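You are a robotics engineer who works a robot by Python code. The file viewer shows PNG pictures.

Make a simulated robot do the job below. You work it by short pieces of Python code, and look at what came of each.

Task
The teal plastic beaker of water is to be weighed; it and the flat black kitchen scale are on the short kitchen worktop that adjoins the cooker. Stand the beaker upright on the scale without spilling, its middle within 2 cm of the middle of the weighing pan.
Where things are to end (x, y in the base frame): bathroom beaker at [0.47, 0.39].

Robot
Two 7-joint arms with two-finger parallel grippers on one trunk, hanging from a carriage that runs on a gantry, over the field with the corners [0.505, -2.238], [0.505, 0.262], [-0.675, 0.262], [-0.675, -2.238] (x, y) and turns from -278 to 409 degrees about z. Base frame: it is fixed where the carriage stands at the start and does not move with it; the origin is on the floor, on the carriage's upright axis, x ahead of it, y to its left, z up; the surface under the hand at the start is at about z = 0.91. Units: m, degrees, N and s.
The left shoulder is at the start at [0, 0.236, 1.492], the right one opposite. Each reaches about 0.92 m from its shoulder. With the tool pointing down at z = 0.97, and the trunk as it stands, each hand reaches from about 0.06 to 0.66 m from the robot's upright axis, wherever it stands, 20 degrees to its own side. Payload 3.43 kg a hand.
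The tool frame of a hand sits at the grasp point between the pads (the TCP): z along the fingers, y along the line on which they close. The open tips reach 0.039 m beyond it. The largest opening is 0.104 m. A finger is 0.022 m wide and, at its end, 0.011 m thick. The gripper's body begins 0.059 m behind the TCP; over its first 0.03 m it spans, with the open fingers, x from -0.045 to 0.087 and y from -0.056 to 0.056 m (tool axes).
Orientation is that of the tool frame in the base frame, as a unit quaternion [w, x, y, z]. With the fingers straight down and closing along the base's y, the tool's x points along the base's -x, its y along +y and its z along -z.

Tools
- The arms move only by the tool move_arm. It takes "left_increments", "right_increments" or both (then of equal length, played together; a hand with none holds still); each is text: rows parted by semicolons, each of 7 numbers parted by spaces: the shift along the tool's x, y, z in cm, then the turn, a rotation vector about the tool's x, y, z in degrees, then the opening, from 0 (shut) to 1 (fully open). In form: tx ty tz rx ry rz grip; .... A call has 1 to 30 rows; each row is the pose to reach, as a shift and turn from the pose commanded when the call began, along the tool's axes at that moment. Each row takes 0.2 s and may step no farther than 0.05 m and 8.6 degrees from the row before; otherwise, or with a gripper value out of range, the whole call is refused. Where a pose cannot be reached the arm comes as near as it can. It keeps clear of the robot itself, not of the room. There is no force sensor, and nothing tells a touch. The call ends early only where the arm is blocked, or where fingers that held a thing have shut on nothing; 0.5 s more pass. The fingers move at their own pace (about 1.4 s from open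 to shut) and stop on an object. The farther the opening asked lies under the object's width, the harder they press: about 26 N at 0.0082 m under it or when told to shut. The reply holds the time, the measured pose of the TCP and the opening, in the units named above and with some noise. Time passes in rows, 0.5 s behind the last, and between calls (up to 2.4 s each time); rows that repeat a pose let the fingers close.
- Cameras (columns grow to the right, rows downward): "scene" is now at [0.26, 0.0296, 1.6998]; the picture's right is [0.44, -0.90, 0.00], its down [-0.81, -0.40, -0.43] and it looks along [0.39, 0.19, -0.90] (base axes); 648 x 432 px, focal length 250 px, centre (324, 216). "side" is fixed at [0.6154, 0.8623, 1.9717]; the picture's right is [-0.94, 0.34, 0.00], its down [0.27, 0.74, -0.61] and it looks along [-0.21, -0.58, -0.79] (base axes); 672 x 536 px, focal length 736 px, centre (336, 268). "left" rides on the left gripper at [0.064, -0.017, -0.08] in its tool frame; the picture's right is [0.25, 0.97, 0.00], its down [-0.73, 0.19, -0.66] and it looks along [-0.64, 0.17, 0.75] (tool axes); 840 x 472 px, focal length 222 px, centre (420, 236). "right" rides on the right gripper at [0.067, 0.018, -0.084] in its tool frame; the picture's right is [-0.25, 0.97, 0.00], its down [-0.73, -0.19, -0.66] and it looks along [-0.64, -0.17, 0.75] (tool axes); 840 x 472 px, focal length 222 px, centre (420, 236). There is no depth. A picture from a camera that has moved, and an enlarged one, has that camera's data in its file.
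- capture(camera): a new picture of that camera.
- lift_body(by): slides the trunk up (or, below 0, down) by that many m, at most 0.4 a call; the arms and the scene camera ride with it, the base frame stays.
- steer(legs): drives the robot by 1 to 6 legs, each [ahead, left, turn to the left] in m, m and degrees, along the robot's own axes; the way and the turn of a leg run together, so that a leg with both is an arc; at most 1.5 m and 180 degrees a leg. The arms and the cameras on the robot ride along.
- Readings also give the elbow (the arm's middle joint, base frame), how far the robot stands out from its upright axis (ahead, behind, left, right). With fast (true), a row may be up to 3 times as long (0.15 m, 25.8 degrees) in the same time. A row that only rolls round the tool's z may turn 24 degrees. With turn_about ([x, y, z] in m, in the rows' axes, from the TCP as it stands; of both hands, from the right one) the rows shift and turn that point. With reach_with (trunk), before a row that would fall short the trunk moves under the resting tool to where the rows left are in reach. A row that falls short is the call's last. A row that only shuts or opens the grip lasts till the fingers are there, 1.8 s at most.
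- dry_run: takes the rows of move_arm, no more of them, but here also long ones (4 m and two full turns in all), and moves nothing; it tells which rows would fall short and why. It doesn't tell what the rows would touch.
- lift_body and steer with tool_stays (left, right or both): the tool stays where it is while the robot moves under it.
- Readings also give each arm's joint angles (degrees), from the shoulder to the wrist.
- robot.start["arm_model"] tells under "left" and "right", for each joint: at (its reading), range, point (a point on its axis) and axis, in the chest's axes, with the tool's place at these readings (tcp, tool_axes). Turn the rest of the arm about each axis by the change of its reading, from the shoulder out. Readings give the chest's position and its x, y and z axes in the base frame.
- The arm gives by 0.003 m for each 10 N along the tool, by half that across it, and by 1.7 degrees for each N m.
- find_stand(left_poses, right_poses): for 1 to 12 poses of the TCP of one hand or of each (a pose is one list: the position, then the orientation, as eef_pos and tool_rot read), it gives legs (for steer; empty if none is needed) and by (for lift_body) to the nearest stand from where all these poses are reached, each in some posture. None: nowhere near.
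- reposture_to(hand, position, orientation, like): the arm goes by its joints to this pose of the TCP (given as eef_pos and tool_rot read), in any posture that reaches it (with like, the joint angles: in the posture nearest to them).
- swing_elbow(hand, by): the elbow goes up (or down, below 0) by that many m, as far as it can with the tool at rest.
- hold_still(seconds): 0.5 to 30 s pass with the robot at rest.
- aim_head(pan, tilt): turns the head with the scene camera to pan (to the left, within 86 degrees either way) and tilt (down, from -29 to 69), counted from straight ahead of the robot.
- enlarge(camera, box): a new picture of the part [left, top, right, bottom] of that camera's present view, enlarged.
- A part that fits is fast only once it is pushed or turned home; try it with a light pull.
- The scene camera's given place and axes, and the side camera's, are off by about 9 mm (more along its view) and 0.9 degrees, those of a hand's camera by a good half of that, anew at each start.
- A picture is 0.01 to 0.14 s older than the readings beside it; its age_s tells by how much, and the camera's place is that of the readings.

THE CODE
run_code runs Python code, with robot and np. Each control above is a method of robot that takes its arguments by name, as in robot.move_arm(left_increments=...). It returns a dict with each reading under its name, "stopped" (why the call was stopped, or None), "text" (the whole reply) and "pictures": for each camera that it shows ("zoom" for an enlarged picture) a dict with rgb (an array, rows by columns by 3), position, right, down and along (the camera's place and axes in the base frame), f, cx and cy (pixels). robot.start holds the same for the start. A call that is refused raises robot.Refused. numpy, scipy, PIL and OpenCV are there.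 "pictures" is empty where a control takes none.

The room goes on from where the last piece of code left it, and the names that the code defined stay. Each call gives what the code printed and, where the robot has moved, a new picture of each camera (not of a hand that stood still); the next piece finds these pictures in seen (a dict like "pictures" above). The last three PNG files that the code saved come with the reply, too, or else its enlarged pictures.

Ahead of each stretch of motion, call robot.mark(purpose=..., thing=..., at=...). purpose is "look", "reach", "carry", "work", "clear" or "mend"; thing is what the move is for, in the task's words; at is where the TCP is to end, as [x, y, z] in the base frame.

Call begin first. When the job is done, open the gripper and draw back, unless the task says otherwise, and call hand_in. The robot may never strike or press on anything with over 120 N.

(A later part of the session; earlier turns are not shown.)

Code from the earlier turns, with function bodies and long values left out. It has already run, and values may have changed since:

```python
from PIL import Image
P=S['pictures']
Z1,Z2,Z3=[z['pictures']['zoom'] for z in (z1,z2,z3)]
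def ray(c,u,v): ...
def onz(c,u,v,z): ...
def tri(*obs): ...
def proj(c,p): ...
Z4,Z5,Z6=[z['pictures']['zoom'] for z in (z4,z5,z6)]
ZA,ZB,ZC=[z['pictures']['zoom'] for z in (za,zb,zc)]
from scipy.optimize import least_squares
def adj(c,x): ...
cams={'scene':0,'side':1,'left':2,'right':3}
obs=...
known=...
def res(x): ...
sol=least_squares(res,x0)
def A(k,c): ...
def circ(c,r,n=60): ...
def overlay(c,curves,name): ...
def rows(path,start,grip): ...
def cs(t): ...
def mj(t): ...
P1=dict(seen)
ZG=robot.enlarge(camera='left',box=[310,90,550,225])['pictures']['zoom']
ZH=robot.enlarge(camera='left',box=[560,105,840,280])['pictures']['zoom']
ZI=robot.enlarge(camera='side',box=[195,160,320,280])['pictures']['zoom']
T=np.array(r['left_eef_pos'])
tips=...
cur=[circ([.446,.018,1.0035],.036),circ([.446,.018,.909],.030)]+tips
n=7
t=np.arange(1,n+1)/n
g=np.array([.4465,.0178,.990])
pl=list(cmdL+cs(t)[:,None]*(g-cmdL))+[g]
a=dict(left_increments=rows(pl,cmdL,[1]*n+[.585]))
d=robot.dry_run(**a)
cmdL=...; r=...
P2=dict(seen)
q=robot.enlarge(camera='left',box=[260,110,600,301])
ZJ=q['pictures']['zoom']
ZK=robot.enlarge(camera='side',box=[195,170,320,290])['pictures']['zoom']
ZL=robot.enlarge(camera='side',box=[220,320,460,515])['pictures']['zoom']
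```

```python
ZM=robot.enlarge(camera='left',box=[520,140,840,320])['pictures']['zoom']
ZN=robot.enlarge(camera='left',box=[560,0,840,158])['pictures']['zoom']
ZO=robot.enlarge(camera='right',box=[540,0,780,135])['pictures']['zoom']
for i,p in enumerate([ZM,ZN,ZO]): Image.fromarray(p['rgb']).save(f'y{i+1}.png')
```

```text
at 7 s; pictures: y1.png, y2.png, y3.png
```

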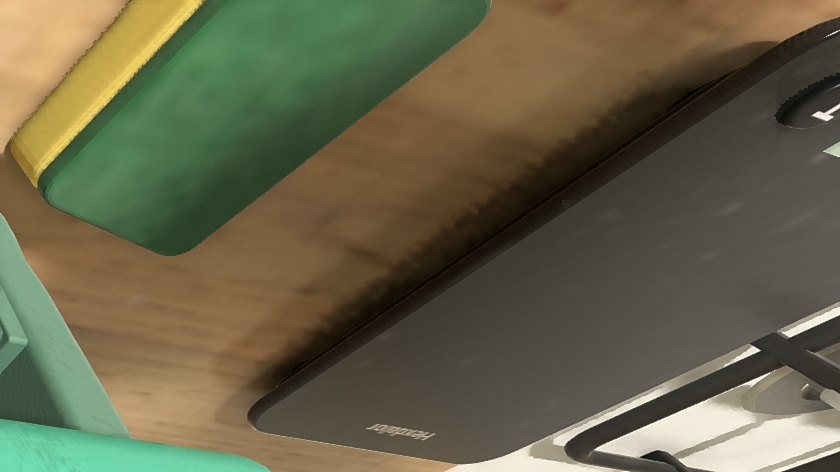

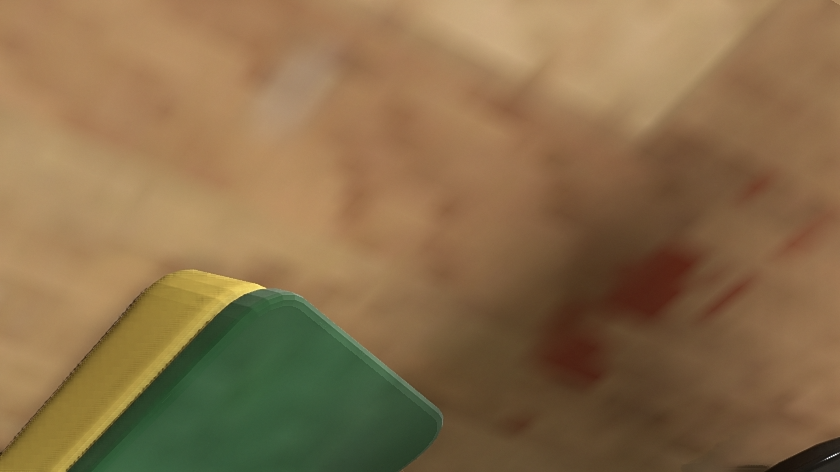

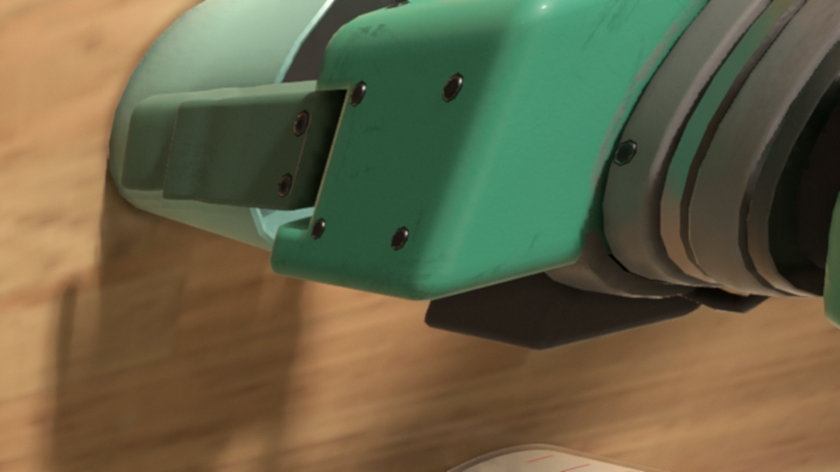

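```python
obs2={k:list(v) for k,v in obs.items()}
obs2['d1']+=[('side',ZL,427,313),('left',ZH,641,177)]
obs2['d2']+=[('side',ZL,389,221),('left',ZH,544,145),('left',ZM,823,152)]
obs2['d3']+=[('side',ZL,428,210),('left',ZH,612,86)]
obs2['d4']+=[('side',ZL,467,301),('left',ZH,713,124)]
obs2['H']+=[('left',ZH,296,419),('left',ZM,430,436)]
obs2['r']+=[('left',ZH,240,409),('left',ZM,366,428)]
obs2['T']+=[('side',ZL,392,178),('left',ZH,538,103)]
obs2['c1']+=[('left',ZH,142,409),('left',ZM,252,426)]
obs2['rim']+=[('left',ZG,401,262)][:0]
obs2['stain']=[('side',ZL,380,51),('scene',ZB,34,359),('left',ZN,655,283),('left',P1['left'],673,79)]
obs2['stain2']=[('side',ZL,341,74),('scene',ZB,58,289),('left',ZN,515,424)]
obs2['spot']+=[('left',ZM,135,301)]
obs2['spot2']=[('left',ZN,297,88),('left',P1['left'],580,31),('scene',Z2,31,343)]
obs2['corner']=[('side',ZL,632,426),('scene',Z3,73,320)]
obs2['drain']=[('right',P['right'],298,161),('right',P1['right'],392,173),('left',P1['left'],211,154),('left',P2['left'],176,173)]
nm=list(obs2)
def vk(c): return tuple(np.round(c['position'],4))
views=sorted({vk(c) for n in nm for k,c,_,_ in obs2[n] if k in('left','right')})
o=24+3*len(nm)
x0=np.concatenate([sol.x[:24]]+[tri(*[(A(k,c),u,v) for k,c,u,v in obs2[n]])[0] for n in nm]+[np.zeros(3*len(views))])
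def res2(x):
    r=[]
    for k,i in cams.items():
        s=1 if i<2 else .55
        r+=list(x[6*i:6*i+3]/(.007*s))+list(x[6*i+3:6*i+6]/np.radians(.6*s))
    r+=list(x[o:]/.0007)
    pts={n:x[24+3*j:27+3*j] for j,n in enumerate(nm)}
    def e(k,c,u,v,p,sig):
        oo,d=ray(adj(c,x[6*cams[k]:6*cams[k]+6]),u,v)
        if vk(c) in views: j=views.index(vk(c)); oo=oo+x[o+3*j:o+3*j+3]
        return list(np.cross(d,p-oo)/sig)
    for n in nm:
        for k,c,u,v in obs2[n]: r+=e(k,c,u,v,pts[n],.002 if n=='drain' else .0004 if n in('d1','d2','d3','d4','H','r') else .001)
    for k,c,u,v,p in known: r+=e(k,c,u,v,p,.0015)
    zs=np.array([pts[n][2] for n in('H','r','d1','d2','d3','d4')]); r+=list((zs-zs.mean())/.0005)
    zs=np.array([pts[n][2] for n in('s1','s2','s3','s4')]); r+=list((zs-zs.mean())/.001)
    zs=np.array([pts[n][2] for n in('spot','sh1','sh2','stain','stain2','spot2','corner')]); r+=list((zs-zs.mean())/.0005)+[(zs.mean()-.91)/.005]
    return np.array(r)
sol2=least_squares(res2,x0,loss='soft_l1');print(sol2.cost)
for k,i in cams.items(): print(k,sol2.x[6*i:6*i+3].round(4),np.degrees(sol2.x[6*i+3:6*i+6]).round(2))
PT={n:sol2.x[24+3*j:27+3*j] for j,n in enumerate(nm)}
for n in nm: print(n,PT[n].round(4))
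CX={k:sol2.x[6*i:6*i+6] for k,i in cams.items()}
cs_=np.array([onz(A('side',ZL),u,v,PT['d1'][2]) for u,v in[(65,241),(406,138),(509,382),(146,503)]]);print(cs_.round(4),cs_.mean(0))
```

```text
43.16577580270033
scene [ 0.0161  0.0061 -0.0057] [ 0.46 -0.31  0.37]
side [-0.0057 -0.0071 -0.0049] [ 0.15  0.54 -0.03]
left [-0.0066 -0.0087  0.0156] [ 0.69 -0.03  0.25]
right [-0.0015 -0.0001  0.0048] [-0.41  0.07  0.18]
H [0.5441 0.4109 0.9275]
r [0.5445 0.3697 0.9277]
T [0.369  0.3361 0.9296]
d1 [0.3804 0.4205 0.9275]
d2 [0.3803 0.3606 0.9278]
d3 [0.3566 0.3611 0.9273]
d4 [0.3568 0.4208 0.9274]
s1 [0.4637 0.1712 0.9402]
s2 [0.4532 0.1134 0.94  ]
s3 [0.3756 0.1875 0.9402]
s4 [0.3644 0.1296 0.9399]
c1 [0.5578 0.3104 0.9288]
c2 [0.5594 0.47   0.921 ]
rim [0.4464 0.017  1.0036]
spot [0.5093 0.2129 0.9092]
sh1 [0.499  0.1795 0.9091]
sh2 [0.4896 0.1214 0.9092]
drain [ 0.6278 -0.3404  0.75  ]
stain [0.3381 0.2414 0.9093]
stain2 [0.3683 0.248  0.9091]
spot2 [0.3326 0.1293 0.9092]
corner [0.2959 0.5108 0.909 ]
[[0.5572 0.3102 0.9275]
 [0.3511 0.3131 0.9275]
 [0.3537 0.4726 0.9275]
 [0.5578 0.4698 0.9275]] [0.45493871 0.39141912 0.92753289]
at 7 s; pictures: none, as the robot has not moved
```

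```python
n=27;t=np.arange(1,n+1)/n
g=np.array([.468,.391,1.008]);top=1.06
s=mj((t-.08)/.76)
z=cmdL[2]+(top-cmdL[2])*mj(t/.3)+(g[2]-top)*mj((t-.64)/.36)
pl=np.stack([cmdL[0]+s*(g[0]-cmdL[0]),cmdL[1]+s*(g[1]-cmdL[1]),z],1)
a=dict(left_increments=rows(pl,cmdL,.585))
d=robot.dry_run(**a);print(d['text'])
if d['text'].startswith('every row'):
    robot.mark(purpose='carry',thing='teal plastic beaker',at=g.tolist())
    r=robot.move_arm(**a);print(r['text']);cmdL=g
    ZP=robot.enlarge(camera='side',box=[220,320,460,515])['pictures']['zoom']
    ZQ=robot.enlarge(camera='left',box=[260,110,600,301])['pictures']['zoom']
    for i,p in enumerate([ZP,ZQ]): Image.fromarray(p['rgb']).save(f'p{i+1}.png')
```

```text
every row is in reach
clock: 12.4
left_eef_pos: [0.4683, 0.3909, 1.0097]
left_tool_rot: [0.0, -0.001, 1.0, -0.001]
left_width: 0.074
left_joint angles: [18.3, 10.8, 7.4, 82.4, 136.0, 125.4, 117.6]
left_elbow: [0.111, 0.2733, 1.1901]
right_eef_pos: [0.469, -0.2207, 1.2099]
right_tool_rot: [0.0, 0.0, 1.0, 0.0]
right_width: 0.1041
right_joint angles: [-2.0, -12.9, 70.1, 61.1, 104.8, 164.9, 106.8]
right_elbow: [0.1206, -0.2308, 1.2803]
left joints allow a turn about the tool's z of: [290.0, -50.0]
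trunk travel left (down, up): [-0.505, 0.135]
robot x, y, heading: [0.0028, 0.0014, -0.2]
stands out: [0.53, 0.11, 0.45, 0.309]
chest position: [0.0006, -0.0003, 1.4912]
chest axes: [[1.0, 0.0, 0.0], [0.0, 1.0, -0.0001], [0.0, 0.0001, 1.0]]
head pan, tilt: [26.2, 64.4]
at 12 s; pictures: scene, left, side, p1.png, p2.png
```

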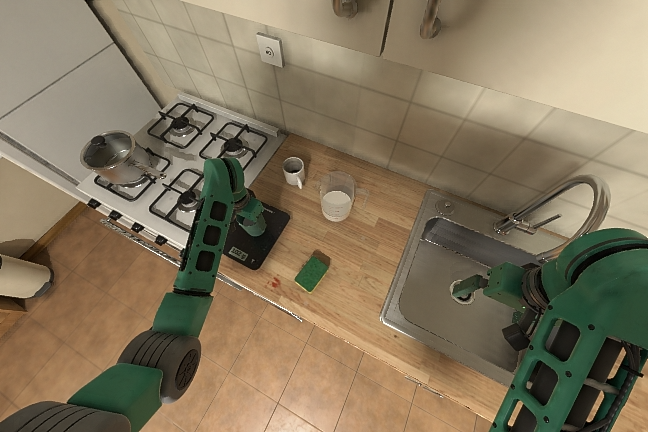

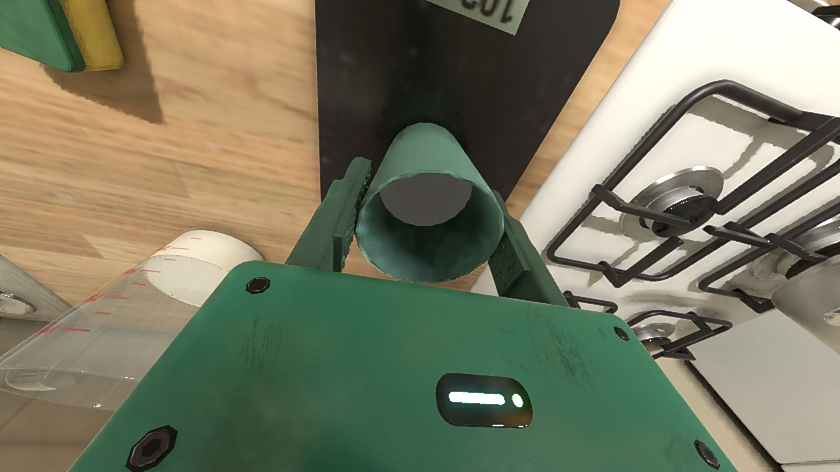

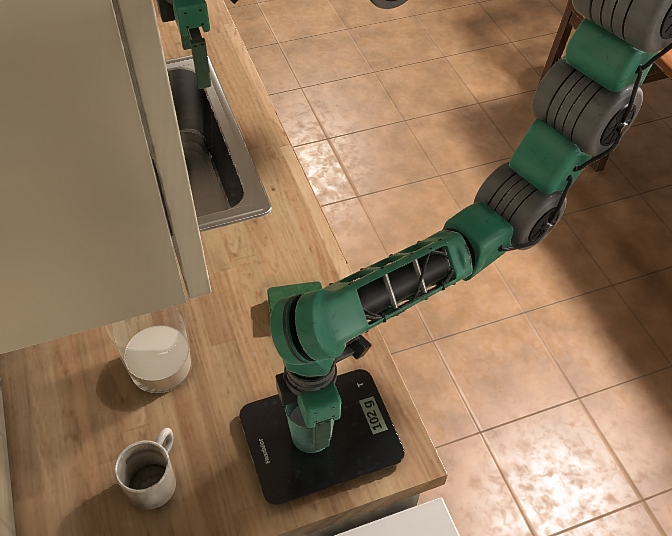

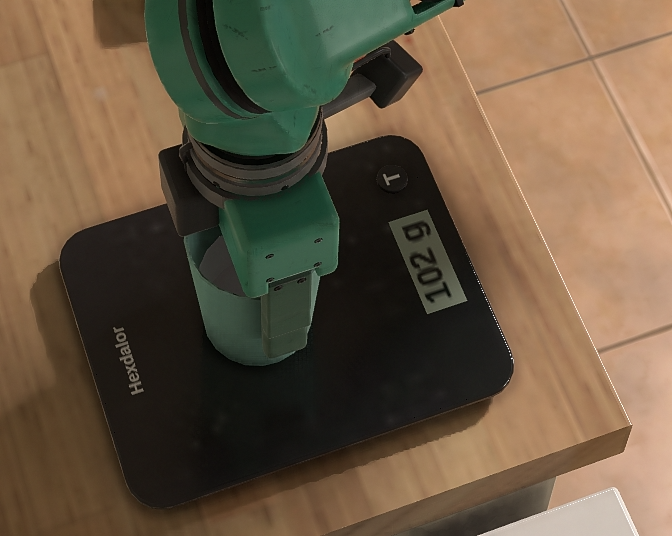

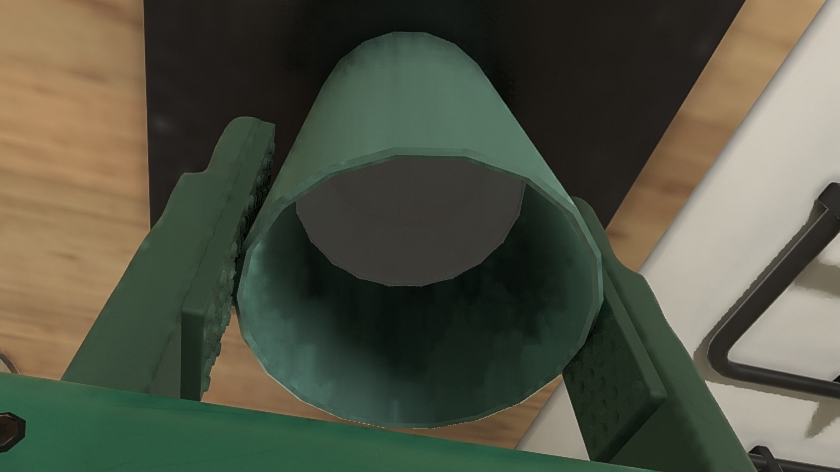

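```python
n=10;t=np.arange(1,n+1)/n
g=np.array([.43,.40,1.155])
s=cs((t-.45)/.55)
pl=[cmdL]+list(cmdL+np.stack([s,s,cs(t)],1)*(g-cmdL))
a=dict(left_increments=rows(pl,cmdL,1))
d=robot.dry_run(**a);print(d['text'])
if d['text'].startswith('every row'):
    robot.mark(purpose='clear',thing='teal plastic beaker',at=g.tolist())
    r=robot.move_arm(**a);print(r['text']);cmdL=g
    ZP=robot.enlarge(camera='side',box=[220,320,460,515])['pictures']['zoom']
    ZQ=robot.enlarge(camera='left',box=[260,0,600,260])['pictures']['zoom']
    ZR=robot.enlarge(camera='scene',box=[205,185,305,285])['pictures']['zoom']
    cur=[circ([.47,.39,1.022],.0365),circ([.47,.39,.9275],.030)]
    for i,(k,p) in enumerate([('side',ZP),('left',ZQ),('scene',ZR)]): overlay(A(k,p),cur,f'q{i+1}.png')
```

```text
every row is in reach
clock: 15.6
left_eef_pos: [0.4291, 0.4006, 1.154]
left_tool_rot: [0.001, -0.001, 1.0, -0.001]
left_width: 0.1037
left_joint angles: [21.0, -5.3, 41.5, 82.2, 104.9, 165.0, 83.9]
left_elbow: [0.1041, 0.2748, 1.2239]
right_eef_pos: [0.469, -0.2206, 1.2099]
right_tool_rot: [0.0, 0.0, 1.0, 0.0]
right_width: 0.1041
right_joint angles: [-2.0, -12.9, 70.2, 61.0, 104.8, 165.0, 106.8]
right_elbow: [0.1206, -0.2308, 1.2803]
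left joints allow a turn about the tool's z of: [280.0, -80.0]
trunk travel left (down, up): [-0.505, 0.135]
robot x, y, heading: [0.0028, 0.0014, -0.2]
stands out: [0.527, 0.11, 0.467, 0.309]
chest position: [0.0006, -0.0002, 1.4911]
chest axes: [[1.0, 0.0, 0.0], [0.0, 1.0, 0.0], [0.0, 0.0, 1.0]]
head pan, tilt: [26.2, 64.4]
at 16 s; pictures: scene, left, side, q1.png, q2.png, q3.png
```

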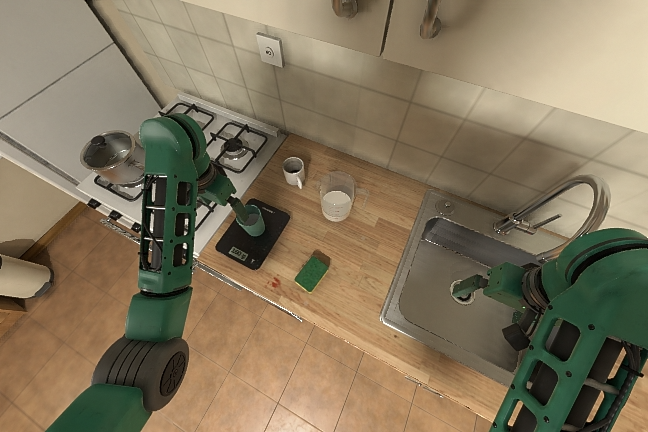

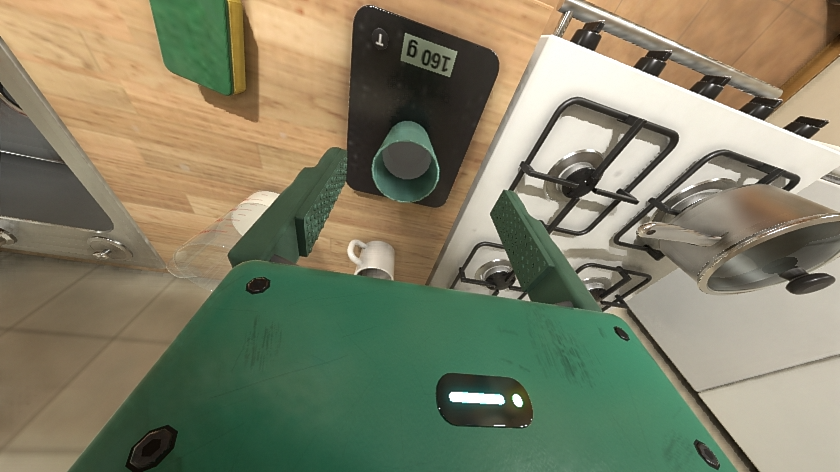

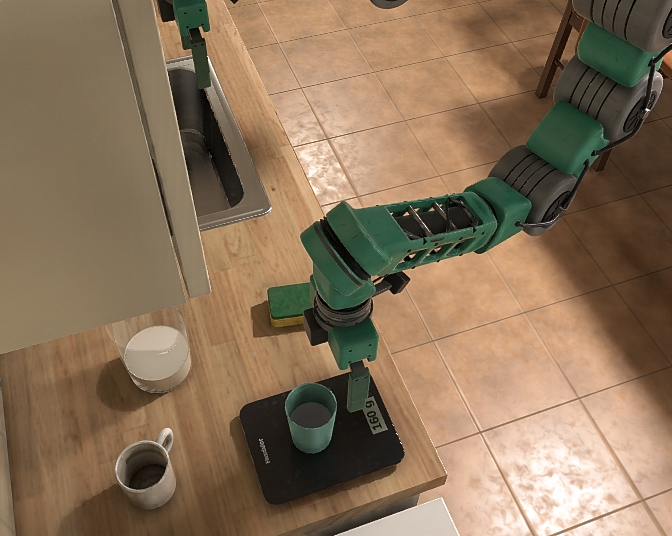

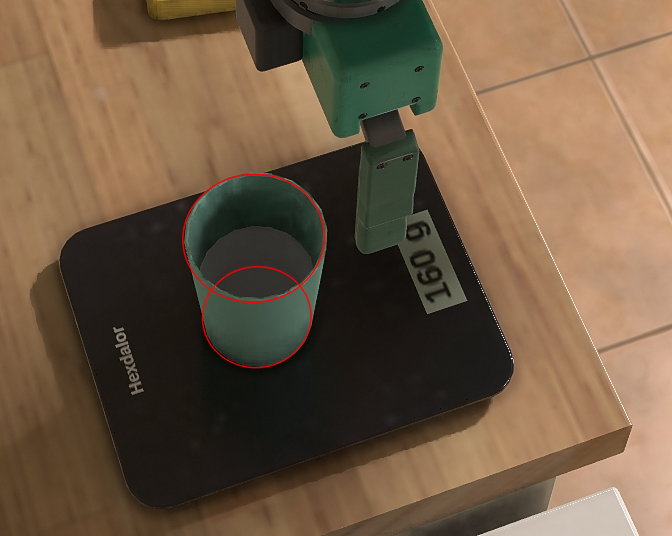

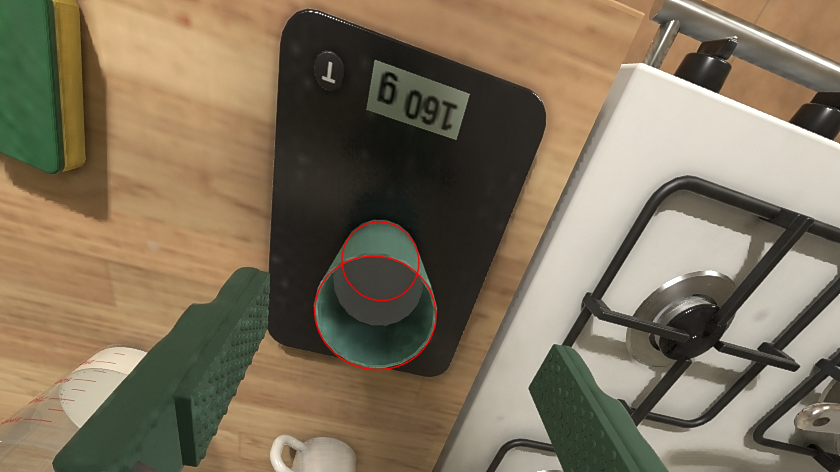

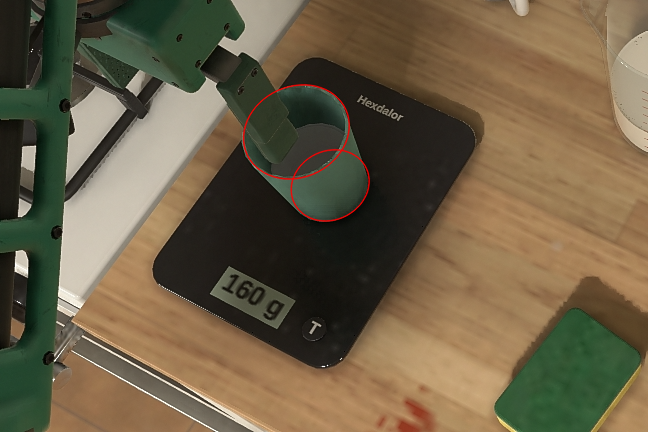

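Request:
hand_in()

```text
Handed in.
```

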